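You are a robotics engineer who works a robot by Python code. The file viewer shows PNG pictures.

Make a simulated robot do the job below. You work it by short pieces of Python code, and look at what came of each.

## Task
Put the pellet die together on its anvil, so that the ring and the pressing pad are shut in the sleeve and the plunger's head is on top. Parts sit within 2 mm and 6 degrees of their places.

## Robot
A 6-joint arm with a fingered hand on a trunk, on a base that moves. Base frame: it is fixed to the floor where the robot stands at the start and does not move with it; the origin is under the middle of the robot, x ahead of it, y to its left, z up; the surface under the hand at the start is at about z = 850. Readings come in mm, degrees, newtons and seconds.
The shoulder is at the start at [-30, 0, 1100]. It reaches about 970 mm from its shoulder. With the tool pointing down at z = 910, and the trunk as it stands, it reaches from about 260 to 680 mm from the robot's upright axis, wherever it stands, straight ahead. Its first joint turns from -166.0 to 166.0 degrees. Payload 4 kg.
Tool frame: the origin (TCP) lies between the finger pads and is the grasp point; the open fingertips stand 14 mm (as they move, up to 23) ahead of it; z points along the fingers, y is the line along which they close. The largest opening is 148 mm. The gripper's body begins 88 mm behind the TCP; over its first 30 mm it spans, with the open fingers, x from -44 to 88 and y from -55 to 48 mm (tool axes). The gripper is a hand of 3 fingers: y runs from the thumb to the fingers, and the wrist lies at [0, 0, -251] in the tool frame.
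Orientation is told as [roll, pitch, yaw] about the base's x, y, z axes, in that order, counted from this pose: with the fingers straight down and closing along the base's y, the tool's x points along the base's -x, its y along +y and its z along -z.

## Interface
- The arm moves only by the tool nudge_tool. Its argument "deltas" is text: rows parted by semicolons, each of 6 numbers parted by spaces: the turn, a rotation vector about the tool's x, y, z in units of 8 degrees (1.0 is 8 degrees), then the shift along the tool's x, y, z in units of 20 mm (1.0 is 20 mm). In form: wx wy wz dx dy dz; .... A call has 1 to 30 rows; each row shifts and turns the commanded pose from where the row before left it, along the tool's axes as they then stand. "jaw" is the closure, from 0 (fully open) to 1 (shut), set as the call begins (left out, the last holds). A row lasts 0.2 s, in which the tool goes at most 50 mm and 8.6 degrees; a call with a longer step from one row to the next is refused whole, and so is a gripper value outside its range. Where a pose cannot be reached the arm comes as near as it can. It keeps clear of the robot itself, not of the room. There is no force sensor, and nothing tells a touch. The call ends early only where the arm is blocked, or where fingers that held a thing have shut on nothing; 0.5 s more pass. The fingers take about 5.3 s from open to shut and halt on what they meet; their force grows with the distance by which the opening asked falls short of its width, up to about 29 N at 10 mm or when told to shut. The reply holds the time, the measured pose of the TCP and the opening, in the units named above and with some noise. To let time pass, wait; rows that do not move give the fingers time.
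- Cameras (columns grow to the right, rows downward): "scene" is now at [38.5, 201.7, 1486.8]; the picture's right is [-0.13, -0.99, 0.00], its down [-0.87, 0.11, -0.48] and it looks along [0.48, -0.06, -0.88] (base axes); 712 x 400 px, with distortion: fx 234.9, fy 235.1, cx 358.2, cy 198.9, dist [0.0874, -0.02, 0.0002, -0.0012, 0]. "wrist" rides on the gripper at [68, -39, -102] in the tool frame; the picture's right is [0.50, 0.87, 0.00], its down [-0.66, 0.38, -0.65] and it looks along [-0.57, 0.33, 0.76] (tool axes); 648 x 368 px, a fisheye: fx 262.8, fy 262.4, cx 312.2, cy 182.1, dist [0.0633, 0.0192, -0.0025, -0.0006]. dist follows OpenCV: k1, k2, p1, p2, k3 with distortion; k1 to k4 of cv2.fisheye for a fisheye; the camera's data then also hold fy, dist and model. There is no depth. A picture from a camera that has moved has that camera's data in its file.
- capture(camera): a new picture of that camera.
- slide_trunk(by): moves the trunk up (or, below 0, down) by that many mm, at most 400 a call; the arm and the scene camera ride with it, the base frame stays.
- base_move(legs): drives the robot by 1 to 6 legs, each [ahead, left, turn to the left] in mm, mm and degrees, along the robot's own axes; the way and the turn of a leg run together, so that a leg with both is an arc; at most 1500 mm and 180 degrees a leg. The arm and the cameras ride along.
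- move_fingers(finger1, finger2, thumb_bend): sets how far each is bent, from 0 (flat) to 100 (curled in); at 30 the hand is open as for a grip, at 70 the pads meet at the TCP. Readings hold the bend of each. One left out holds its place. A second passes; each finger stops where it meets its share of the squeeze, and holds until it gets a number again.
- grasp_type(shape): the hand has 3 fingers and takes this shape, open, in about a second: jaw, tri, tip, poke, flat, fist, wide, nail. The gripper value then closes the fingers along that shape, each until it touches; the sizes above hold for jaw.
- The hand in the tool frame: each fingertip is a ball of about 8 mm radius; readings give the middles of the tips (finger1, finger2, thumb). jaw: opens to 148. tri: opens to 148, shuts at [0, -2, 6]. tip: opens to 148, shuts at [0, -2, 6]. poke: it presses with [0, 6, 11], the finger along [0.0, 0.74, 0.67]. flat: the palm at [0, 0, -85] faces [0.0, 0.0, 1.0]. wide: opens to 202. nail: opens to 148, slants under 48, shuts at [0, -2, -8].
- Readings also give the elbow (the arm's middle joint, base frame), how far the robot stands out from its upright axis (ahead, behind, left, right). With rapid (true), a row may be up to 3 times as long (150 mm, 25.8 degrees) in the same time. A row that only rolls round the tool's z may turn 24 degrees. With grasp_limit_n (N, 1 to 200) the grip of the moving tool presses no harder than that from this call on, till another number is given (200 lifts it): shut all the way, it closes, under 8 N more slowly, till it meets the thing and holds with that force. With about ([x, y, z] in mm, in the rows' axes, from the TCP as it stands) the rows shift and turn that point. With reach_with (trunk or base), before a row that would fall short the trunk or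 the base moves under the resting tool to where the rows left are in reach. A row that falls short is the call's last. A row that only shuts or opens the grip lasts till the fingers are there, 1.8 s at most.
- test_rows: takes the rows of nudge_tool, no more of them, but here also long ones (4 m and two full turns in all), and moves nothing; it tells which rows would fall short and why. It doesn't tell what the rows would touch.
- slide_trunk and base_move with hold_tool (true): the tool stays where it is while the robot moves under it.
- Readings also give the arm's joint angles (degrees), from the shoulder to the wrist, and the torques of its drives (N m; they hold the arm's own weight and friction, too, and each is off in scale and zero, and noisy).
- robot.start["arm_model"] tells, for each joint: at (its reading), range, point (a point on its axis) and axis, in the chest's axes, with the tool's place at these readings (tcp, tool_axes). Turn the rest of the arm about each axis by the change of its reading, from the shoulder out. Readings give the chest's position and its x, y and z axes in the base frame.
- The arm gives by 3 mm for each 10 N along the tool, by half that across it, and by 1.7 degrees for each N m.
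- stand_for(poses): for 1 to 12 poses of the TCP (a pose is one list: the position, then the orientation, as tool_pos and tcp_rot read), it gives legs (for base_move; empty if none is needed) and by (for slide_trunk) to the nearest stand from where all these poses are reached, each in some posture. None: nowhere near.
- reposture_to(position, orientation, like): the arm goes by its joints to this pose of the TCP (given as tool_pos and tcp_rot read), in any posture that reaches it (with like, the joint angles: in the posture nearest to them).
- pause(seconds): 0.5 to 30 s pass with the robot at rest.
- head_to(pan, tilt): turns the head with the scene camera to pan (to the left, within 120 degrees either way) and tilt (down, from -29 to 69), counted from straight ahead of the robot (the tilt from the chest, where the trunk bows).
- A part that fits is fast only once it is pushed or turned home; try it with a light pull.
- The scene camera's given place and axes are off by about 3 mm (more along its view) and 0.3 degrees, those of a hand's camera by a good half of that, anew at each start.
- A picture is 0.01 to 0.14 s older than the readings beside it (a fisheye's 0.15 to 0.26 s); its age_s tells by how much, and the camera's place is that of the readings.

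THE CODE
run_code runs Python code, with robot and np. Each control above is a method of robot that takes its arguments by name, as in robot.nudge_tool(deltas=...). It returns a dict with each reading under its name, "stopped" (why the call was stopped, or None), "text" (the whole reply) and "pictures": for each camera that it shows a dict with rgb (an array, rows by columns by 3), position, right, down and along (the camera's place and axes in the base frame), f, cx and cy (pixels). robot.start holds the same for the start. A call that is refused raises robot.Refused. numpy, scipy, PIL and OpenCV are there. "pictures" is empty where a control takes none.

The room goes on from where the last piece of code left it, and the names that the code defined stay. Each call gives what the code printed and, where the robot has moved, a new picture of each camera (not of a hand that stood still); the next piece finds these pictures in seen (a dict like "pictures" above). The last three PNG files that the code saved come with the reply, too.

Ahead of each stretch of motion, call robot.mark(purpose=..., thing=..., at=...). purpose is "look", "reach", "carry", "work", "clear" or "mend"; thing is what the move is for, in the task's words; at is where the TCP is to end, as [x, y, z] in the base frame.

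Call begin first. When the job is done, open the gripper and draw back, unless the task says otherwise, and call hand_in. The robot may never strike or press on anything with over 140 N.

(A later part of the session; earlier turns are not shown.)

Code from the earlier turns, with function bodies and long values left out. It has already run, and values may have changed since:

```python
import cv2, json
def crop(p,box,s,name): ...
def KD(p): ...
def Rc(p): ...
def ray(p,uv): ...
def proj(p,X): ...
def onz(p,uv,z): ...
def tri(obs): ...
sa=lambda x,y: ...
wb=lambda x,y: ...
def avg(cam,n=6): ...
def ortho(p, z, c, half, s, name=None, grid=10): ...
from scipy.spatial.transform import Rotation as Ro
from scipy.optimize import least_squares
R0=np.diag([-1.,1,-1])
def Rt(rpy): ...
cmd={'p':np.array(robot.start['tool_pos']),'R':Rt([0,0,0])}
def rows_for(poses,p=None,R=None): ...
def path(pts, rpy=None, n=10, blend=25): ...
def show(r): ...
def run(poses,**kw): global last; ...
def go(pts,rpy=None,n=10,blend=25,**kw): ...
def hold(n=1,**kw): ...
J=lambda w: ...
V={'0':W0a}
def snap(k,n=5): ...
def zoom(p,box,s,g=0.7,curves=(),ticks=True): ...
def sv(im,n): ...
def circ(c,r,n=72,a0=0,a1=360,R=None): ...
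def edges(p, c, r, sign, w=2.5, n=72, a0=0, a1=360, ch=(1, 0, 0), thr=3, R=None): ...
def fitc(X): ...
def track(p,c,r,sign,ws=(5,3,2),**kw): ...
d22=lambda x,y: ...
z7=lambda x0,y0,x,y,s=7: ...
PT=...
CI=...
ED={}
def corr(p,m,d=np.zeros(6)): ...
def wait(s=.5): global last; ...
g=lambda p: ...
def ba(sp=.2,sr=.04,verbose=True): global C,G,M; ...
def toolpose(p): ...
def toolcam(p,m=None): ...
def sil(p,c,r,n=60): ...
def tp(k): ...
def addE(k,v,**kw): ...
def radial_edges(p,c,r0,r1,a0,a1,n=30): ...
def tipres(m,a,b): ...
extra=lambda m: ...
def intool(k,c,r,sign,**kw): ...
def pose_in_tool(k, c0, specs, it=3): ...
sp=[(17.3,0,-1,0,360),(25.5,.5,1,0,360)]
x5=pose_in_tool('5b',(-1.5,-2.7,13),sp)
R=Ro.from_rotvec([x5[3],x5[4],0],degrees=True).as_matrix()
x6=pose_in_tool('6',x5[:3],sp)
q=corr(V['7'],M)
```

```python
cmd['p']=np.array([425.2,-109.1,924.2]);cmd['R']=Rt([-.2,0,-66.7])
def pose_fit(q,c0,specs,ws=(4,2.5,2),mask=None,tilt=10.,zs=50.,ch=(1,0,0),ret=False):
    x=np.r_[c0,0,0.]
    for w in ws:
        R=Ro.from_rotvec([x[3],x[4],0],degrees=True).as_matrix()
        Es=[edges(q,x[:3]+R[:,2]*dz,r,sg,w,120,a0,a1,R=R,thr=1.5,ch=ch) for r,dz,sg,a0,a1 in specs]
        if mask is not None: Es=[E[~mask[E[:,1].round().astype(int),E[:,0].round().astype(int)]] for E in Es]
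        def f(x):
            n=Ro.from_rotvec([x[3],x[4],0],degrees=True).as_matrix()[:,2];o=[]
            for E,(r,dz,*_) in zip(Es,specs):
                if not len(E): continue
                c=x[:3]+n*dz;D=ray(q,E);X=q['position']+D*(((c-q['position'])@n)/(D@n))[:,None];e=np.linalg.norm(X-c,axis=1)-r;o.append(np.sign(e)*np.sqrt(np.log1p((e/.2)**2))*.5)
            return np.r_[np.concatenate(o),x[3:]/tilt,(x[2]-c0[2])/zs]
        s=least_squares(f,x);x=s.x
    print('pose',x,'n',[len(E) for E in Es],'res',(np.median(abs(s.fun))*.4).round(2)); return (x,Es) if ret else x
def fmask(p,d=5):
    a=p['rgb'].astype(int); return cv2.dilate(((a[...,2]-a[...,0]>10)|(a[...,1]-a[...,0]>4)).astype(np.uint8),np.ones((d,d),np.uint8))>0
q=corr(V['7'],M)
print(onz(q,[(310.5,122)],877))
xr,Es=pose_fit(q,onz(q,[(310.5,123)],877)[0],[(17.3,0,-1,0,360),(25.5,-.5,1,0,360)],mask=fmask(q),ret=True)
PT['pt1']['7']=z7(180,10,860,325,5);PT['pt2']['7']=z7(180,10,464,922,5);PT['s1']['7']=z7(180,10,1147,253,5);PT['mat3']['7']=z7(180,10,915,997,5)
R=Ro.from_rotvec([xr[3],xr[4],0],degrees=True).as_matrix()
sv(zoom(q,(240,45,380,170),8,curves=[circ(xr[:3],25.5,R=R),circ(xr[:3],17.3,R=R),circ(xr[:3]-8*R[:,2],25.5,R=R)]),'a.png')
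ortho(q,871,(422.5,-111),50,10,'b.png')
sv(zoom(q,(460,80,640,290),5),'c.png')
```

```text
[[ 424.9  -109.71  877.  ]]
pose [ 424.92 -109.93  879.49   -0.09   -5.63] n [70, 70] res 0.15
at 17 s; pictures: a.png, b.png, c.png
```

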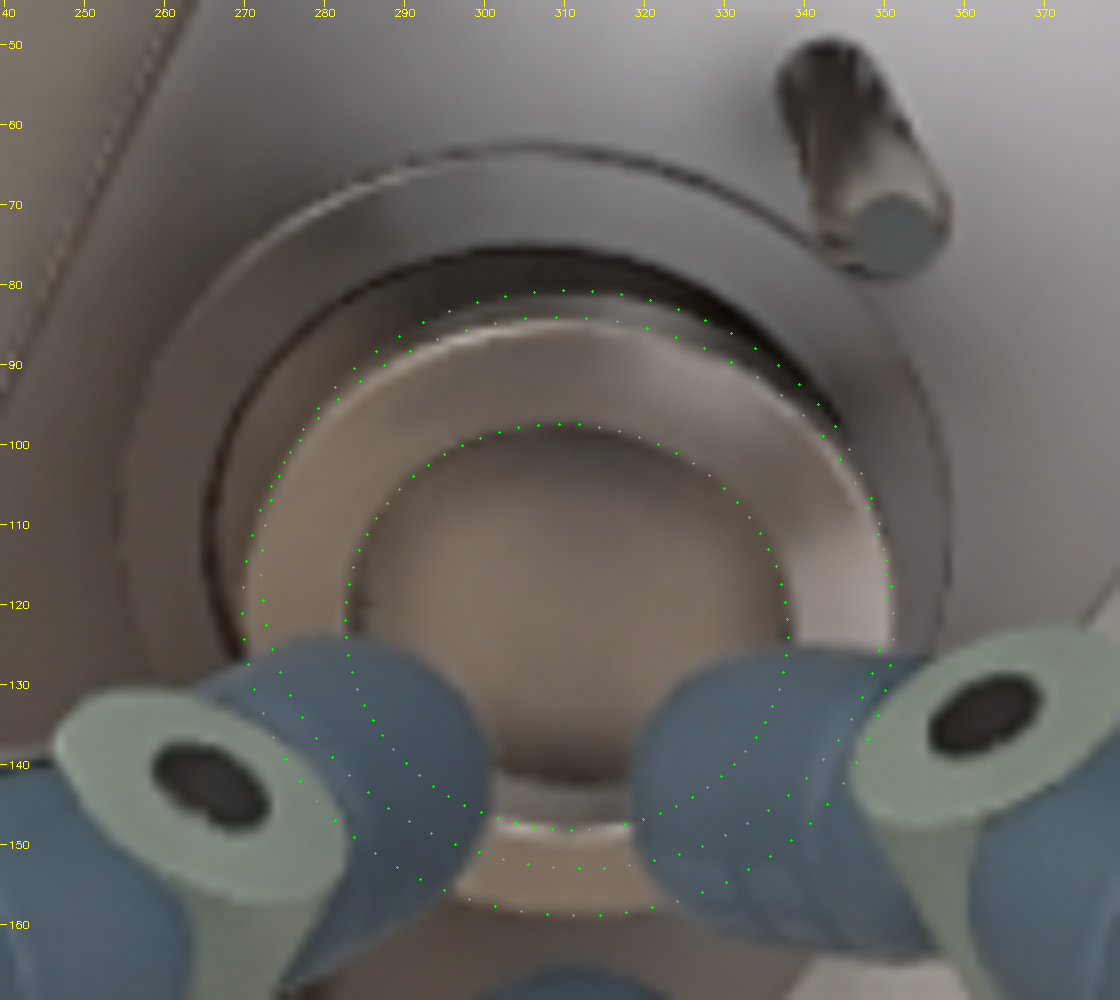

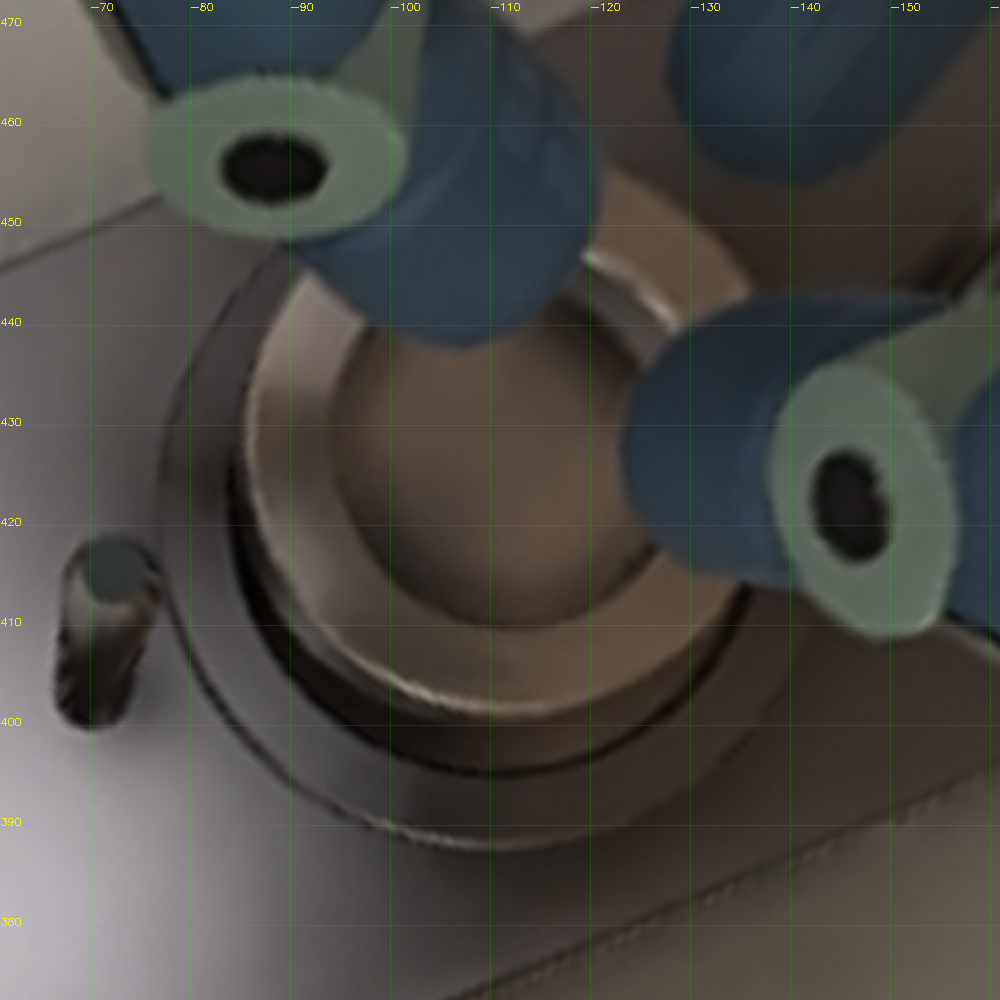

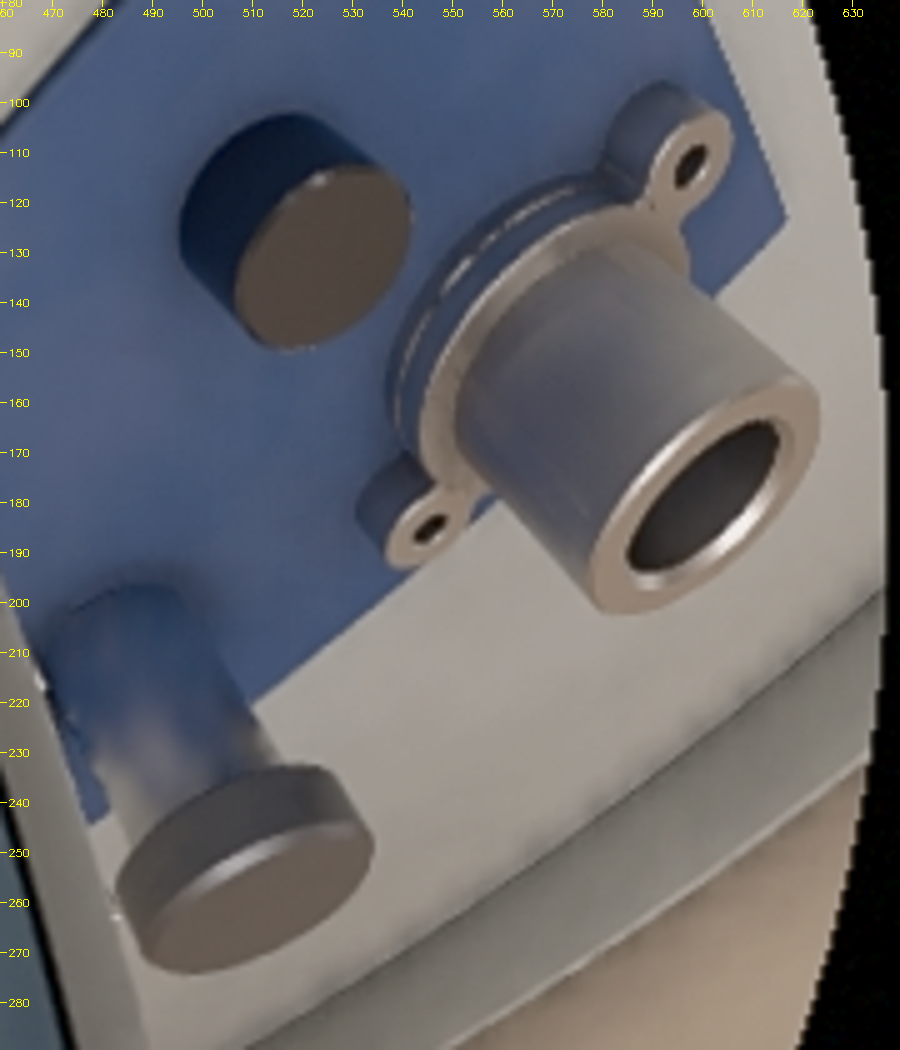

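```python
PT['ear2']['7']=z7(460,80,430,527,5);PT['ear2']['3']=z7(370,0,715,709,5)
PT['ear1']={'0':wb(716,782),'7':z7(460,80,690,165,5)}
PT['mat1']['7']=z7(460,80,789,217,5)
PT['s3']['3']=z7(0,0,152,697,6);PT['pt2']['3']=z7(0,0,131,838,6)
addE('pad','7');addE('slvI','7')
for v in list(V): ED.pop(('anvI',v),None)
CI.pop('anvI')
ba()
for v in('0','1','2b','3','7'):
    for z in (871,872,873):
        c,r,E,e=track(C[v],(422.5,-110.8,z),34,1,ws=(2.5,1.5),thr=.7,ch=(.33,.33,.33),n=120);print(v,c,round(r,2),len(E),round(e,2))
cc=(G['pt1']+G['pt2'])/2;print(cc,np.linalg.norm(G['pt1']-G['pt2']),np.linalg.norm(G['ear1']-G['ear2']))
sv(zoom(C['3'],(0,0,170,160),6,curves=[circ((*cc[:2],872),34),circ((*cc[:2],869),26.2)]),'a.png')
sv(zoom(C['7'],(240,40,380,170),8,curves=[circ((*cc[:2],872),34),circ((*cc[:2],871),26.2),circ((*G['pt1'][:2],869),3.5,16)]),'b.png')
```

```text
pad 7 [526.66  24.15 871.85] 17.13 72 0.11
slvI 7 [590.67  78.18 906.62] 17.24 69 0.23
cost 96.3 mount [-0.51  1.61  1.73  0.05 -0.25 -0.  ] [0.18 0.19 0.28 0.06 0.06 0.07]
0 [-0.04  0.04 -0.06 -0.01 -0.03 -0.02]
1 [-2.35  0.08  3.04  0.11 -0.04 -0.66]
2 [-4.96  1.38  3.55 -0.    0.03 -1.05]
2b [ 0.04 -0.03  0.25  0.    0.    0.01]
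3 [-0.1   0.08 -0.24 -0.02 -0.02 -0.01]
7 [ 0.11 -0.09  0.03  0.02  0.03  0.03]
mat3 [ 542.32 -133.94  851.31] [0.38 0.45 0.66] [0.5, 0.8, 0.5, 0.5, 0.9, 1.1]
mat2 [448.41  85.58 846.77] [1.36 1.37 4.95] [0.0, 0.0]
mat1 [609.81 156.42 851.93] [0.84 0.89 1.04] [0.7, 0.2, 0.3, 0.4]
s1 [427.91 -38.55 870.26] [0.55 0.3  1.38] [0.2, 0.1, 0.1]
s3 [ 416.63 -182.52  871.47] [0.35 0.57 0.59] [0.2, 0.3, 0.1, 0.3, 0.2]
s4 [ 478.63 -155.05  871.76] [0.33 0.83 1.09] [0.2, 0.1, 0.1]
pt2 [ 439.88 -151.05  904.11] [0.26 0.35 0.4 ] [0.6, 0.3, 0.2, 0.1, 0.5, 0.2]
pt1 [404.92 -70.5  903.66] [0.5 0.3 1.5] [0.1, 0.0, 0.0]
ear2 [620.54  45.61 866.07] [0.8  0.42 0.87] [0.3, 0.5, 0.2, 0.2, 0.4, 0.3]
ear1 [559.6  108.7  866.36] [1.34 1.09 1.27] [0.1, 0.0]
ringO [552.61 -57.02 862.24  25.52] [0.34 0.26 0.61 0.1 ]
ringI [552.23 -56.74 862.8   17.31] [0.35 0.27 0.64 0.08]
slvI [590.42  77.29 907.31  17.51] [0.47 0.34 0.53 0.08]
slvO [590.46  77.38 908.36  26.82] [0.56 0.42 0.69 0.12]
pad [526.94  23.81 872.23  17.12] [0.32 0.22 0.47 0.06]
0 [ 422.16 -110.68  871.  ] 32.29 117 0.17
0 [ 421.83 -110.44  872.  ] 32.21 117 0.18
0 [ 421.49 -110.22  873.  ] 32.13 117 0.17
1 [ 422.26 -110.69  871.  ] 32.93 116 0.21
1 [ 422.14 -110.31  872.  ] 32.82 116 0.2
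1 [ 422.01 -109.92  873.  ] 32.7 116 0.2
2b [ 421.58 -110.26  871.  ] 33.86 66 0.09
2b [ 422.02 -109.72  872.  ] 33.65 66 0.1
2b [ 422.42 -109.18  873.  ] 33.48 66 0.08
3 [ 421.8  -110.39  871.  ] 34.05 67 0.11
3 [ 422.41 -109.51  872.  ] 33.76 67 0.11
3 [ 423.04 -108.64  873.  ] 33.45 66 0.12
7 [ 421.21 -110.89  871.  ] 33.22 82 0.23
7 [ 420.92 -110.62  872.  ] 33.06 81 0.22
7 [ 420.56 -110.32  873.  ] 32.85 82 0.21
[ 422.4  -110.77  903.89] 87.81486535650762 87.71889834483927
at 17 s; pictures: a.png, b.png
```

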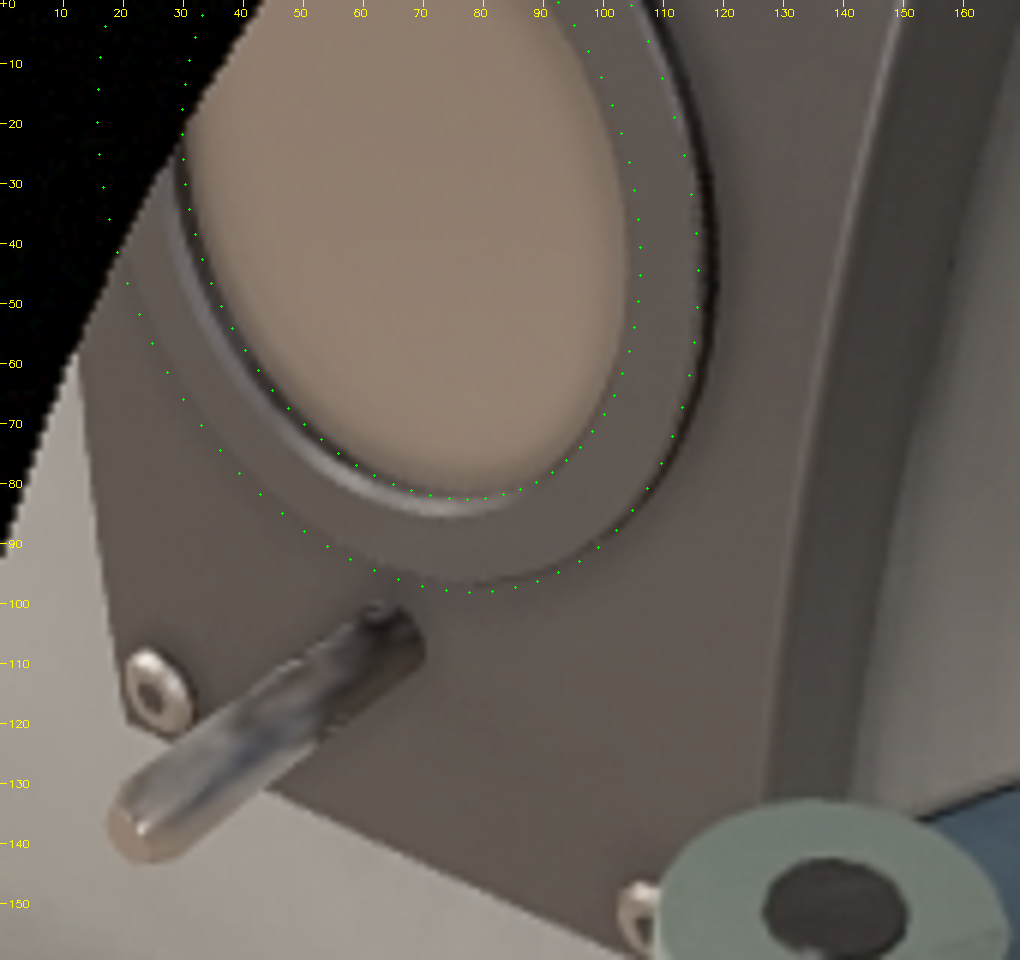

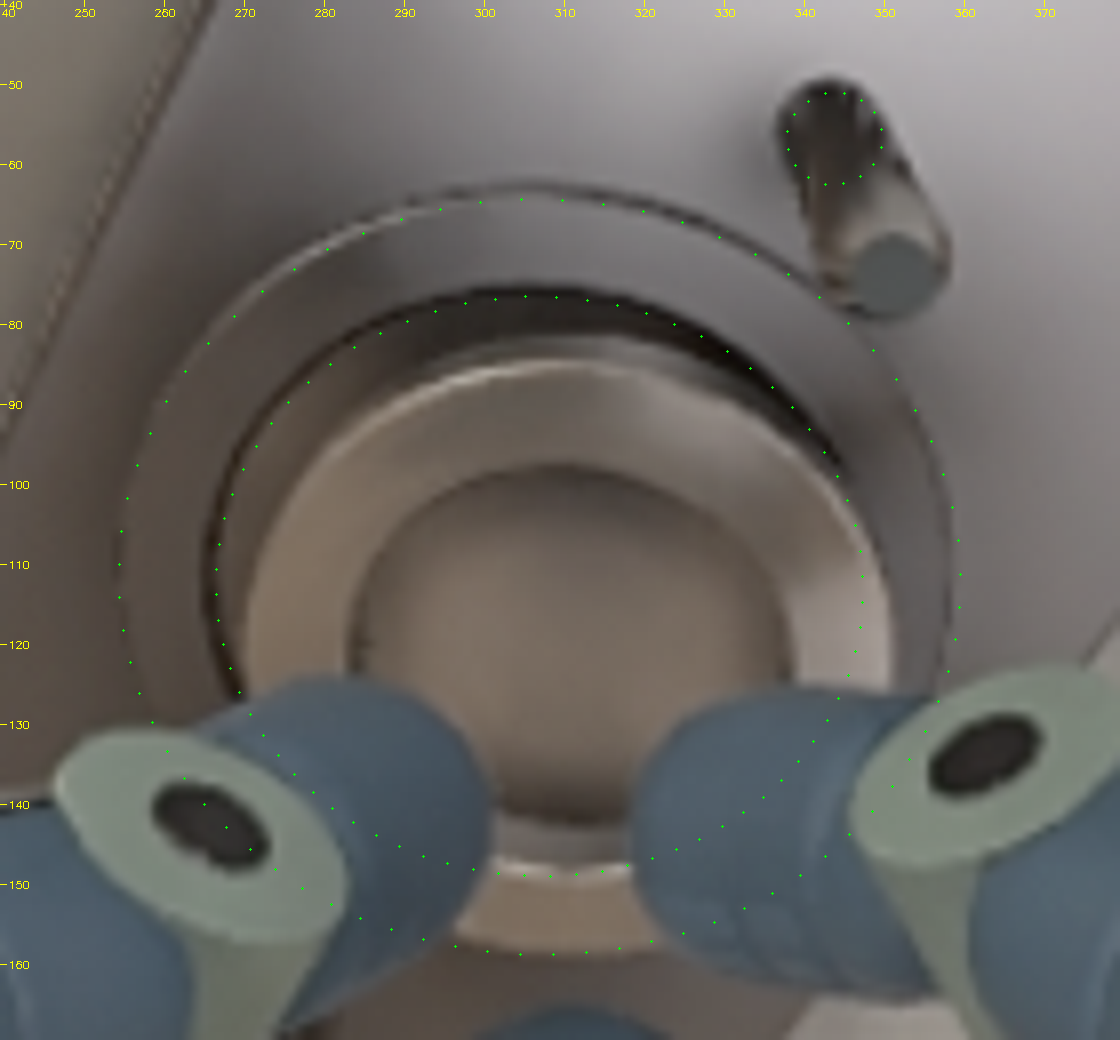

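```python
ss=lambda t:(lambda u:u*u*(3-2*u))(np.clip(t,0,1))
robot.mark(purpose='mend',thing='ring',at=[422.2,-110.6,888.5])
p0=cmd['p'].copy();p1=np.array([422.6,-110.9,889.0])
run([(p0+(p1-p0)*ss((k/16)**1.6),Rt([0,0,-66.7+60.1*ss(k/11)])) for k in range(1,17)],jaw=J(66)); wait(); snap('8'); tp('8')
q=corr(V['8'],M)
RS=[(17.3,0,-1,0,360),(25.5,-.5,1,0,360)]
xr=pose_fit(q,xr[:3],RS,mask=fmask(q))
sv(zoom(q,(170,60,460,240),5,curves=[circ((*cc[:2],871.3),34),circ(G['pt1'],2.5,12),circ(G['pt2'],2.5,12)]),'a.png')
```

```text
t 20.0 stopped None pos [423.4, -110.0, 890.5] rot [0.1, -0.1, -6.7] cmd [ 422.6 -110.9  889. ] w 66.0 tips [[36.0, 20.3, 5.9], [-35.3, 20.0, 6.1], [0.2, -40.7, 6.0]] 
 tq [0.5, -17.96, -0.1, -4.61, 0.06, 0.01, 0.1] q [14.1, 23.6, 0.0, 111.6, 3.9, 36.2, -100.4] chest [-60.1, 0.3, 1104.6]
t 20.5 stopped None pos [423.4, -110.0, 890.6] rot [0.1, -0.1, -6.7] cmd [ 422.6 -110.9  889. ] w 66.0 tips [[36.0, 20.3, 5.9], [-35.3, 20.0, 6.1], [0.2, -40.7, 6.0]] 
 tq [0.62, -18.12, -0.27, -4.82, 0.02, 0.07, 0.11] q [14.1, 23.6, 0.0, 111.6, 3.9, 36.2, -100.4] chest [-60.1, 0.3, 1104.6]
tool by camera [ 423.05 -109.02  890.31] [ 0.14 -0.19 -6.7 ]
pose [ 426.11 -109.34  880.98   -0.08   -5.63] n [119, 118] res 0.13
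at 20 s; pictures: scene, wrist, a.png
```

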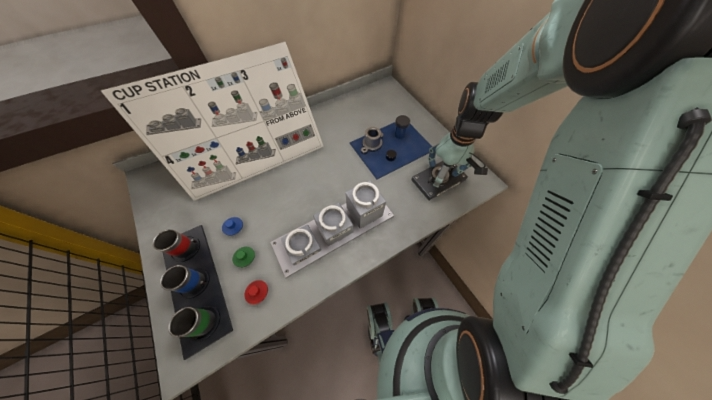

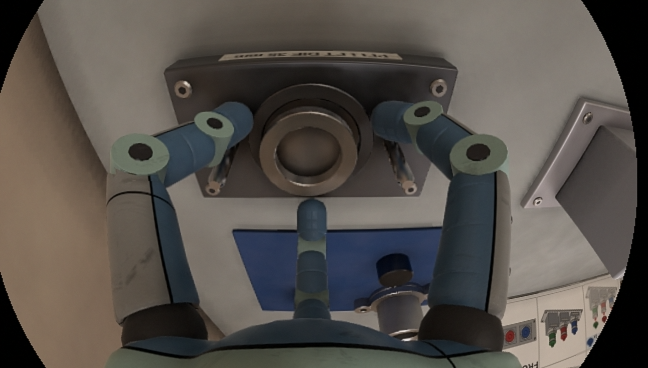

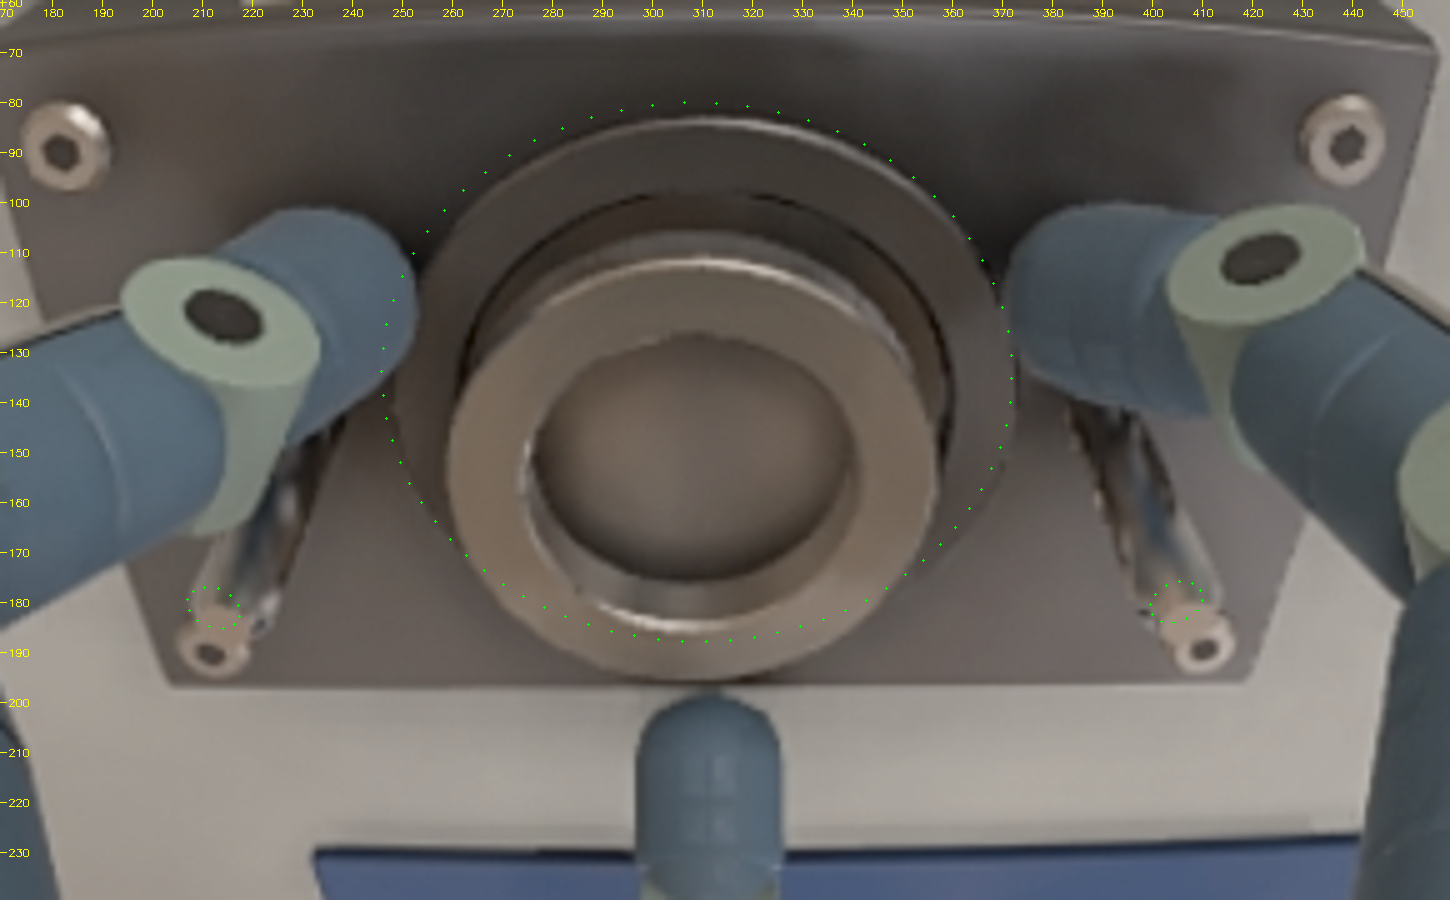

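```python
PT['pt1']['8']=z7(170,60,1186,623,5);PT['pt2']['8']=z7(170,60,219,627,5);PT['s3']['8']=z7(170,60,62,152,5);PT['mat3']['8']=z7(170,60,313,852,5)
PT['s2']={'0':wb(512,116),'8':z7(170,60,1347,146,5)};PT['s1']['8']=z7(170,60,1204,650,5);PT['s4']['8']=z7(170,60,210,654,5)
PT.pop('mat3');PT.pop('mat2')
ba(sp=.7,sr=.08)
def truetool(p):
    q=toolcam(p); R=Rc(p).T@Rc(q); t=p['position']-R@q['position']; print('tool',t,Ro.from_matrix(R@R0).as_euler('xyz',degrees=True),'minus cmd',t-cmd['p']); return t,R
truetool(C['8']);cc=(G['pt1']+G['pt2'])/2;print(cc,np.mean([G['s%d'%i] for i in(1,2,3,4)],0))
xr=pose_fit(C['8'],xr[:3],RS,mask=fmask(q))
sv(zoom(C['8'],(170,40,460,240),5,curves=[circ((*cc[:2],871.3),34),circ(G['pt1'],2.5,12),circ(G['pt2'],2.5,12)]),'a.png')
```

```text
cost 83.6 mount [-0.34  1.56  1.64  0.06 -0.19  0.08] [0.25 0.24 0.28 0.08 0.1  0.08]
0 [ 0.1   0.25 -0.45 -0.03 -0.04 -0.05]
1 [-2.35 -0.36  3.1  -0.02 -0.   -0.71]
2 [-4.93  1.53  3.82 -0.    0.07 -1.04]
2b [ 0.19  0.1   0.64 -0.   -0.01  0.02]
3 [-0.03  0.2   0.05  0.02 -0.02  0.  ]
7 [ 0.49  0.08  0.13 -0.01  0.05  0.05]
8 [-0.52 -0.66 -0.58  0.03 -0.03 -0.02]
mat1 [609.81 156.51 851.92] [1.09 1.07 1.27] [0.7, 0.1, 0.3, 0.3]
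s1 [427.62 -38.51 872.08] [0.49 0.43 0.87] [0.1, 0.3, 0.2, 0.2]
s3 [ 416.81 -182.09  872.41] [0.45 0.55 0.72] [0.2, 0.3, 0.0, 0.2, 0.3, 0.2]
s4 [ 478.72 -155.    872.35] [0.5  0.51 0.71] [0.2, 0.0, 0.1, 0.1]
pt2 [ 440.05 -150.63  904.93] [0.43 0.46 0.59] [0.6, 0.4, 0.2, 0.2, 0.1, 0.2, 0.1]
pt1 [404.88 -70.2  904.84] [0.43 0.4  0.72] [0.1, 0.2, 0.0, 0.1]
ear2 [620.75  45.81 866.  ] [1.02 0.59 1.06] [0.3, 0.5, 0.2, 0.1, 0.3, 0.3]
ear1 [559.69 108.78 866.37] [1.45 1.19 1.42] [0.1, 0.0]
s2 [365.73 -65.52 872.03] [0.48 0.65 1.17] [0.3, 0.1]
ringO [552.58 -56.91 862.76  25.5 ] [0.59 0.43 0.82 0.11]
ringI [552.22 -56.64 863.28  17.31] [0.59 0.43 0.84 0.09]
slvI [590.62  77.58 907.22  17.53] [0.76 0.56 0.77 0.09]
slvO [590.51  77.57 908.47  26.82] [0.81 0.61 0.89 0.14]
pad [526.98  23.88 872.45  17.1 ] [0.55 0.42 0.71 0.07]
tool [ 422.47 -109.72  889.69] [ 0.1  -0.17 -6.69] minus cmd [-0.13  1.18  0.69]
[ 422.46 -110.42  904.89] [ 422.22 -110.28  872.22]
pose [ 425.46 -110.06  880.42   -0.24   -5.65] n [119, 118] res 0.13
at 20 s; pictures: a.png
```

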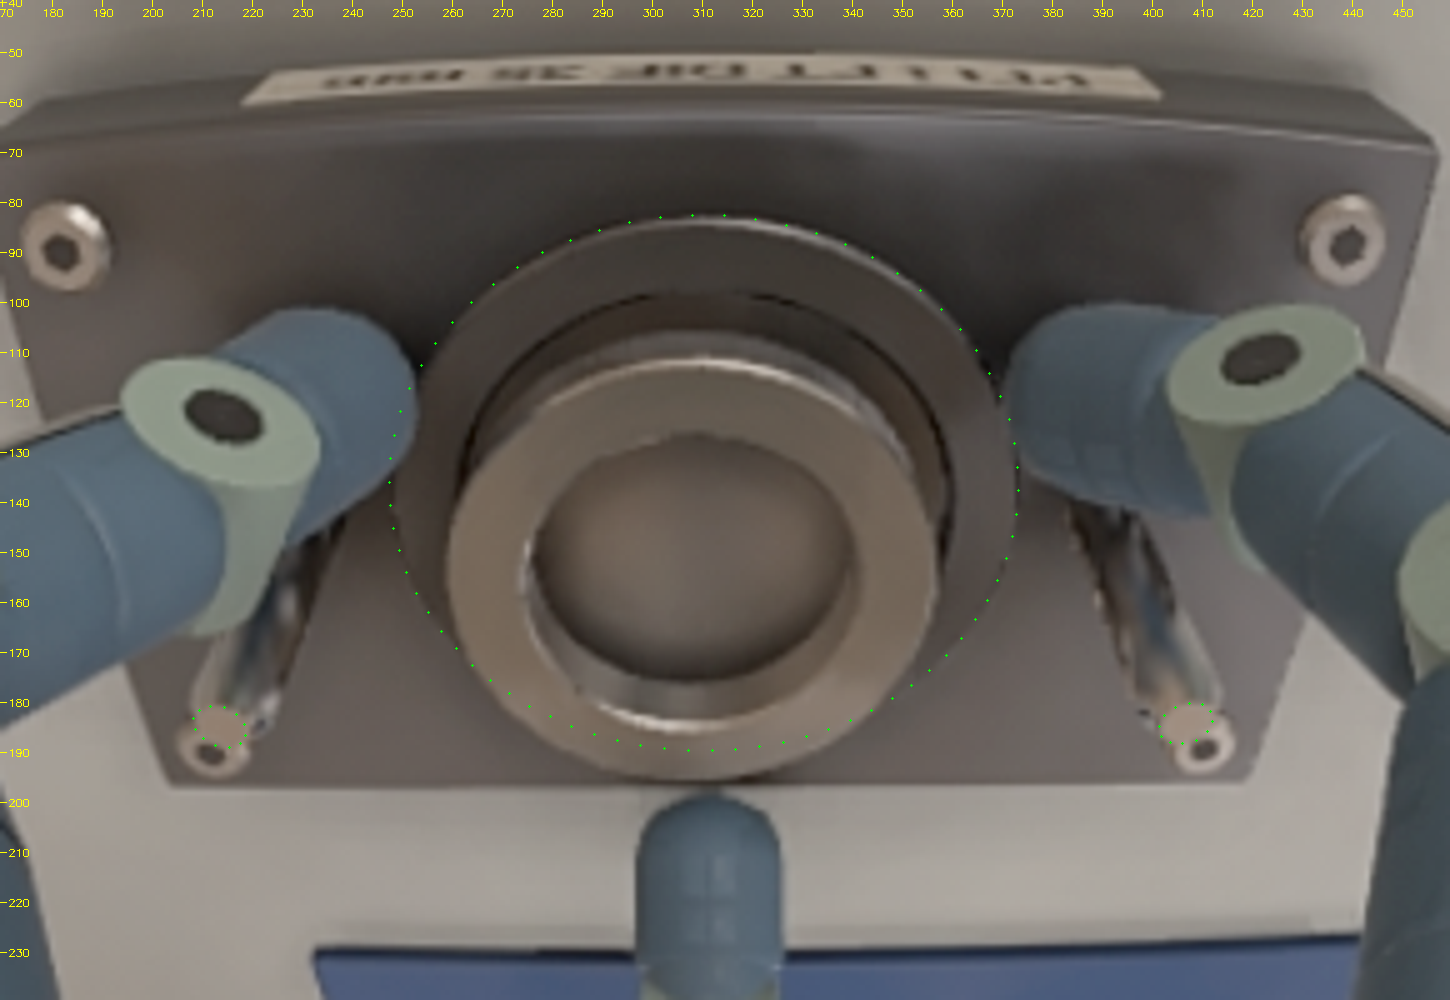

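```python
robot.mark(purpose='mend',thing='ring',at=[422.2,-110.5,889])
go([cmd['p']+[-.3,-.8,-.7]],n=4,jaw=J(48),grasp_limit_n=8); wait(); snap('9')
def locate(k,ref,names,prior=None,win=15):
    # camera pose from the anvil's landmarks, tracked from a near view
    q=corr(V[k],M);U=[];X=[]
    for n in names:
        u0=np.float32([proj(C[ref],G[n])[0]]);u1=np.float32([proj(q,G[n])[0]])
        u,st,er=cv2.calcOpticalFlowPyrLK(g(V[ref]),g(V[k]),u0,u1.copy(),winSize=(win,win),maxLevel=1,flags=cv2.OPTFLOW_USE_INITIAL_FLOW);U.append(u[0]);X.append(G[n])
    return solve(k,U,X)
def solve(k,U,X):
    s=least_squares(lambda d:np.r_[(proj(corr(V[k],M,d),X)-U).ravel()/.3,d/[1,1,1,.08,.08,.08]],np.zeros(6),loss='soft_l1');C[k]=corr(V[k],M,s.x)
    print('shift',s.x,'res px',(s.fun[:-6]*.3).round(1)); return truetool(C[k])
locate('9','8',['s2','s3'])
xr=pose_fit(C['9'],(422.6,-110.4,878),RS,mask=fmask(V['9']),ws=(6,3,2))
sv(zoom(C['9'],(170,40,460,240),5,curves=[circ((*cc[:2],871.8),34)]),'a.png')
```

```text
t 22.0 stopped None pos [422.6, -110.7, 890.0] rot [0.1, -0.2, -6.7] cmd [ 422.3 -111.7  888.3] w 47.6 tips [[28.4, 15.5, 6.2], [-27.6, 15.9, 6.1], [-0.4, -32.0, 6.1]] 
 tq [0.55, -17.84, 0.01, -4.64, 0.01, 0.01, 0.14] q [14.2, 23.7, 0.0, 111.6, 4.0, 36.1, -100.5] chest [-60.1, 0.3, 1104.6]
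t 22.6 stopped None pos [422.6, -110.6, 889.9] rot [0.1, -0.1, -6.7] cmd [ 422.3 -111.7  888.3] w 47.6 tips [[28.4, 15.5, 6.2], [-27.6, 15.9, 6.1], [-0.4, -32.0, 6.1]] 
 tq [0.62, -17.89, -0.14, -4.64, 0.04, 0.02, 0.13] q [14.2, 23.7, 0.0, 111.6, 4.0, 36.1, -100.5] chest [-60.1, 0.3, 1104.6]
shift [-1.2   0.06 -0.11  0.01 -0.01 -0.05] res px [ 0.  -0.2  0.   0.1]
tool [ 422.34 -110.78  888.93] [ 0.19 -0.17 -6.71] minus cmd [0.04 0.92 0.63]
pose [ 421.84 -110.43  878.17   -0.41   -0.73] n [120, 95] res 0.13
at 23 s; pictures: scene, wrist, a.png
```

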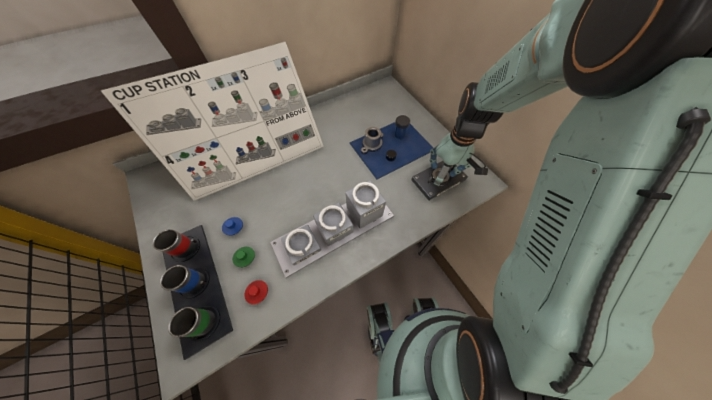

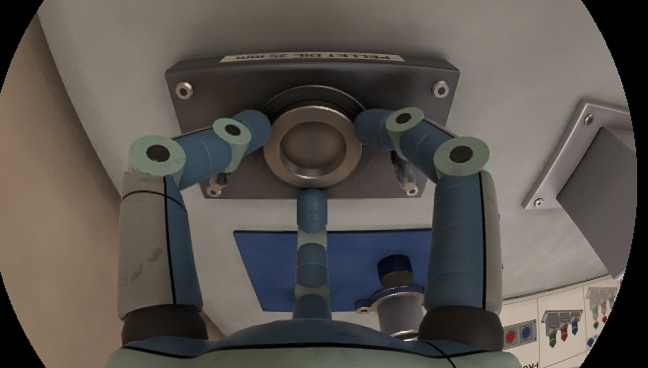

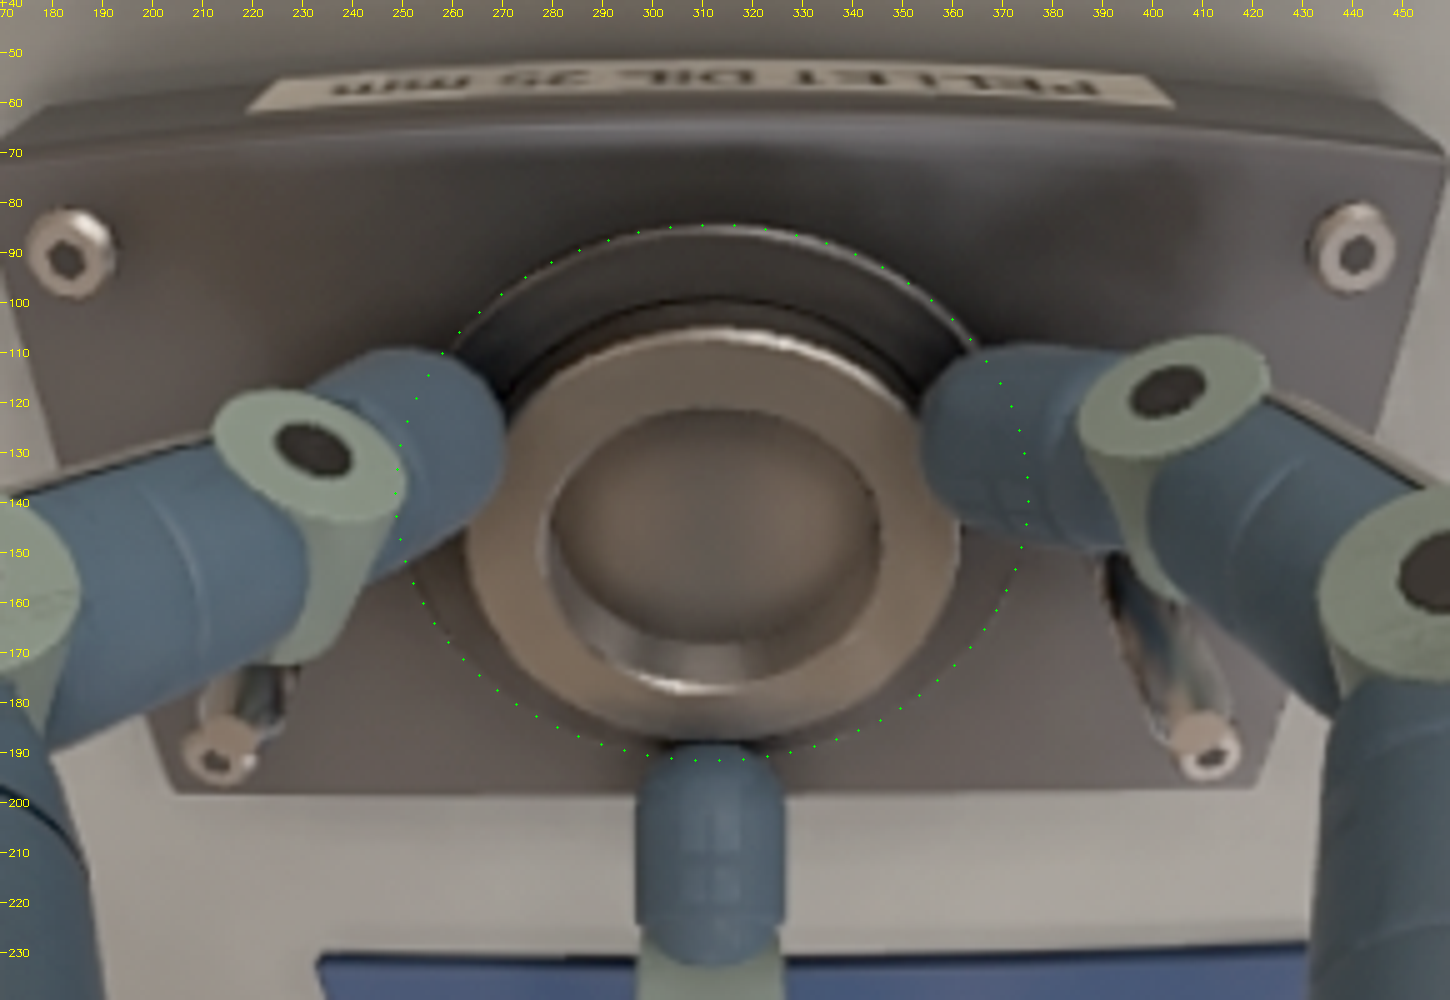

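```python
robot.mark(purpose='reach',thing='pressing pad',at=[527,24,874.5])
def path2(pts,yaw,n,t0,t1,blend=25,rp=(0,0)):
    Pp=path(pts,None,n,blend);rv=Ro.from_matrix(Rt([*rp,yaw])@cmd['R'].T).as_rotvec()
    return [(p,Ro.from_rotvec(rv*ss(((k+1)/n-t0)/(t1-t0))).as_matrix()@cmd['R']) for k,(p,_) in enumerate(Pp)]
run(path2([(422.3,-111.7,945),(527.3,23.2,945),(527.3,23.2,900)],-30,14,.25,.75,blend=28),jaw=J(52)); wait(); snap('10'); tp('10')
addE('pad','10');addE('slvI','10')
sv(zoom(corr(V['10'],M),(150,60,480,300),4.3,curves=[circ(G['pad'][:3],17.1,36),circ((*G['pad'][:2],855),17.1,36)]),'a.png')
```

```text
t 25.8 stopped None pos [527.3, 23.4, 900.4] rot [0.0, 0.1, -29.9] cmd [527.3  23.2 900. ] w 51.5 tips [[30.4, 16.1, 6.3], [-29.9, 17.1, 6.5], [0.4, -33.7, 5.9]] 
 tq [-0.51, -21.35, -0.22, -5.4, 0.03, 0.0, 0.16] q [-2.5, 32.9, 0.0, 90.4, -0.4, 48.0, -57.5] chest [-60.1, 0.3, 1104.6]
t 26.3 stopped None pos [527.2, 23.5, 900.3] rot [0.0, 0.0, -29.8] cmd [527.3  23.2 900. ] w 51.5 tips [[30.4, 16.1, 6.3], [-29.9, 17.1, 6.5], [0.4, -33.7, 5.9]] 
 tq [-0.16, -21.62, -0.09, -5.47, 0.03, 0.08, 0.11] q [-2.5, 32.9, 0.0, 90.4, -0.4, 48.0, -57.5] chest [-60.1, 0.3, 1104.6]
tool by camera [527.61  24.97 901.37] [  0.11   0.1  -29.82]
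pad 10 [529.02  25.   872.45] 17.28 72 0.1
slvI 10 [594.83  79.76 907.22] 17.6 72 0.14
at 26 s; pictures: scene, wrist, a.png
```

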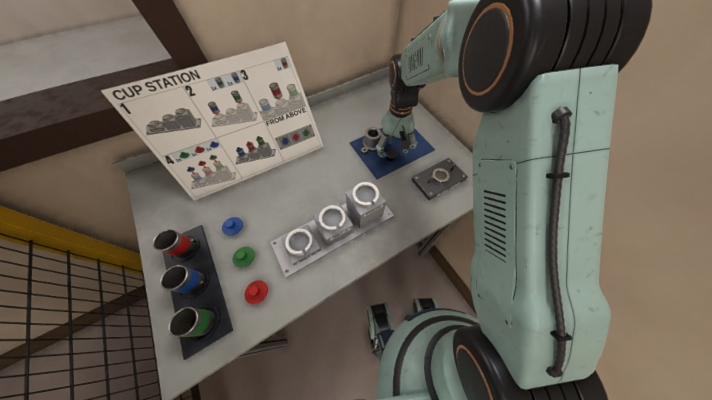

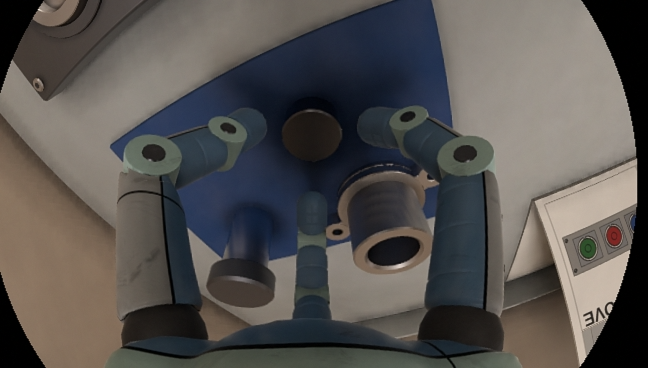

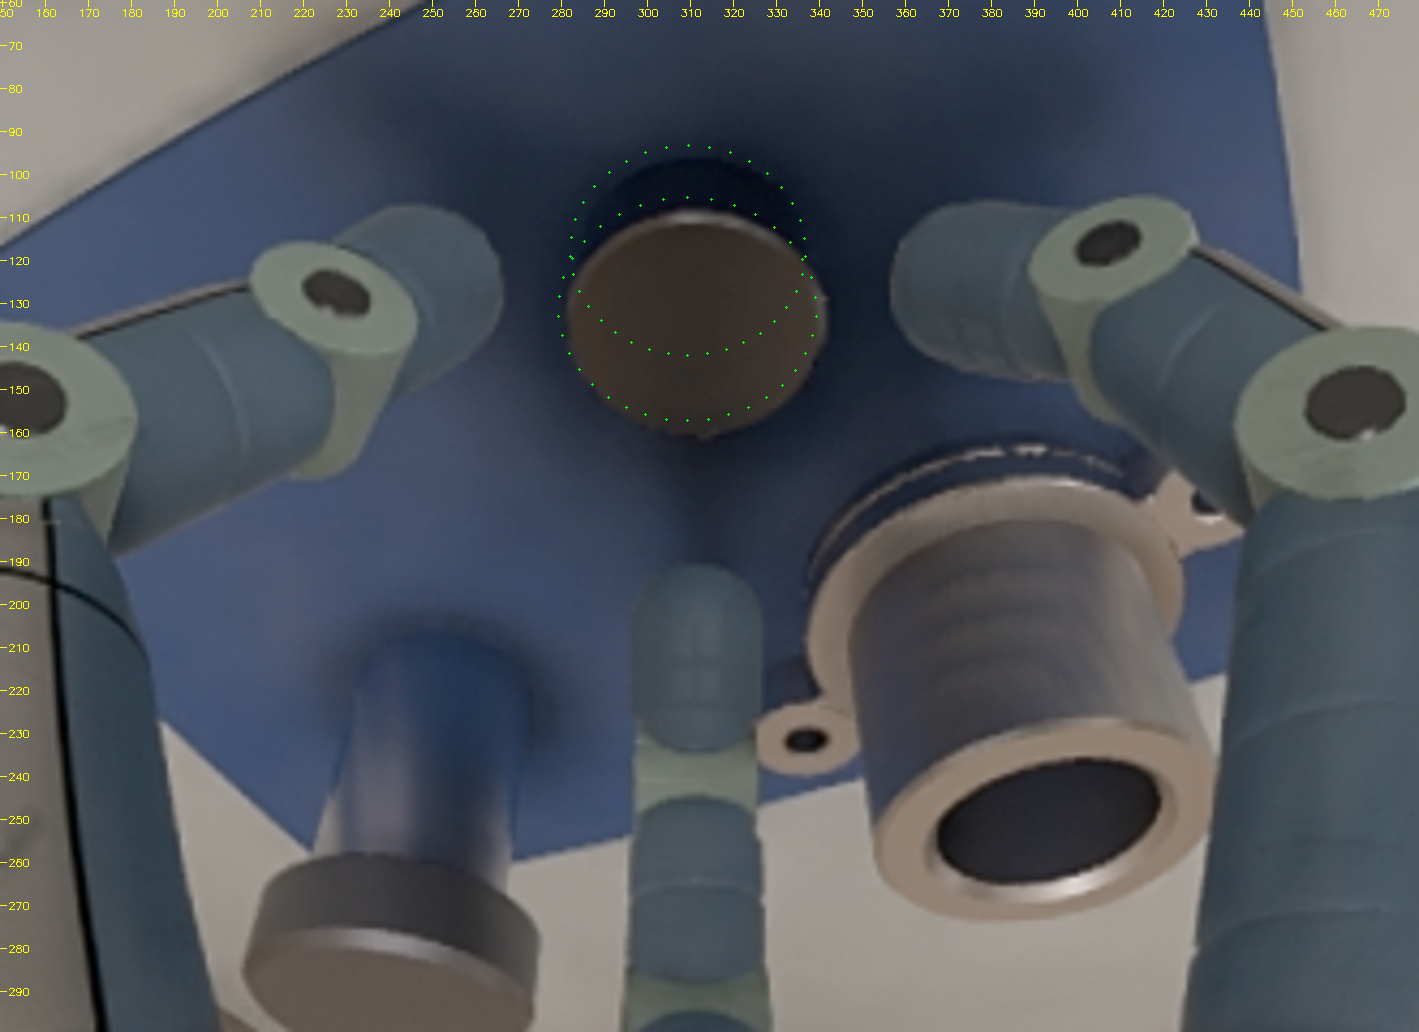

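```python
PT['ear2']['10']=z7(150,60,806,741,4.3)
ba(sp=.9,sr=.08); truetool(C['10'])
sv(zoom(C['10'],(270,85,350,170),11,g=.45,curves=[circ(G['pad'][:3],G['pad'][3],36),circ((*G['pad'][:2],856),G['pad'][3],36)]),'a.png')
sv(zoom(C['7'],(485,90,555,160),12,g=.6,curves=[circ(G['pad'][:3],G['pad'][3],36),circ((*G['pad'][:2],856),G['pad'][3],36)]),'b.png')
sv(zoom(C['3'],(370,0,480,70),10,g=.6,curves=[circ(G['pad'][:3],G['pad'][3],36),circ((*G['pad'][:2],856),G['pad'][3],36)]),'c.png')
```

```text
cost 95.5 mount [-0.39  1.52  1.63  0.07 -0.21  0.07] [0.25 0.24 0.28 0.08 0.1  0.09]
0 [ 0.22  0.35 -0.3  -0.03 -0.02 -0.03]
1 [-2.04 -0.05  3.46 -0.   -0.03 -0.68]
2 [-4.67  1.76  4.15 -0.    0.06 -1.04]
2b [ 0.43  0.31  0.97 -0.   -0.01  0.02]
3 [ 0.19  0.41  0.36  0.01 -0.    0.01]
7 [ 0.59  0.23  0.4  -0.03  0.07  0.05]
8 [-0.33 -0.57 -0.51  0.03 -0.01 -0.02]
10 [-0.76 -0.82 -1.31  0.02 -0.03 -0.01]
mat1 [609.96 156.58 852.51] [1.1  1.1  1.26] [0.7, 0.2, 0.3, 0.4]
s1 [427.92 -38.28 872.08] [0.53 0.47 0.95] [0.1, 0.2, 0.2, 0.1]
s3 [ 416.98 -181.95  872.53] [0.5  0.63 0.8 ] [0.1, 0.3, 0.1, 0.2, 0.3, 0.2]
s4 [ 478.93 -154.9   872.45] [0.55 0.58 0.79] [0.2, 0.0, 0.1, 0.1]
pt2 [ 440.22 -150.53  905.07] [0.48 0.53 0.66] [0.7, 0.4, 0.2, 0.2, 0.1, 0.2, 0.1]
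pt1 [405.13 -70.03 904.85] [0.47 0.45 0.79] [0.0, 0.1, 0.0, 0.1]
ear2 [620.61  45.82 866.88] [1.   0.58 0.99] [0.3, 0.5, 0.2, 0.2, 0.5, 0.2, 0.3]
ear1 [559.84 108.9  866.9 ] [1.46 1.21 1.42] [0.1, 0.0]
s2 [365.97 -65.32 871.98] [0.53 0.68 1.24] [0.2, 0.1]
ringO [552.85 -56.69 863.02  25.51] [0.64 0.47 0.89 0.12]
ringI [552.49 -56.43 863.53  17.31] [0.64 0.47 0.9  0.09]
slvI [590.71  77.66 907.84  17.45] [0.78 0.57 0.75 0.08]
slvO [590.66  77.7  908.97  26.8 ] [0.84 0.63 0.9  0.14]
pad [527.23  24.12 872.76  17.1 ] [0.57 0.45 0.74 0.07]
tool [526.79  24.12 900.01] [  0.08   0.11 -29.81] minus cmd [-0.51  0.92  0.01]
at 26 s; pictures: a.png, b.png, c.png
```

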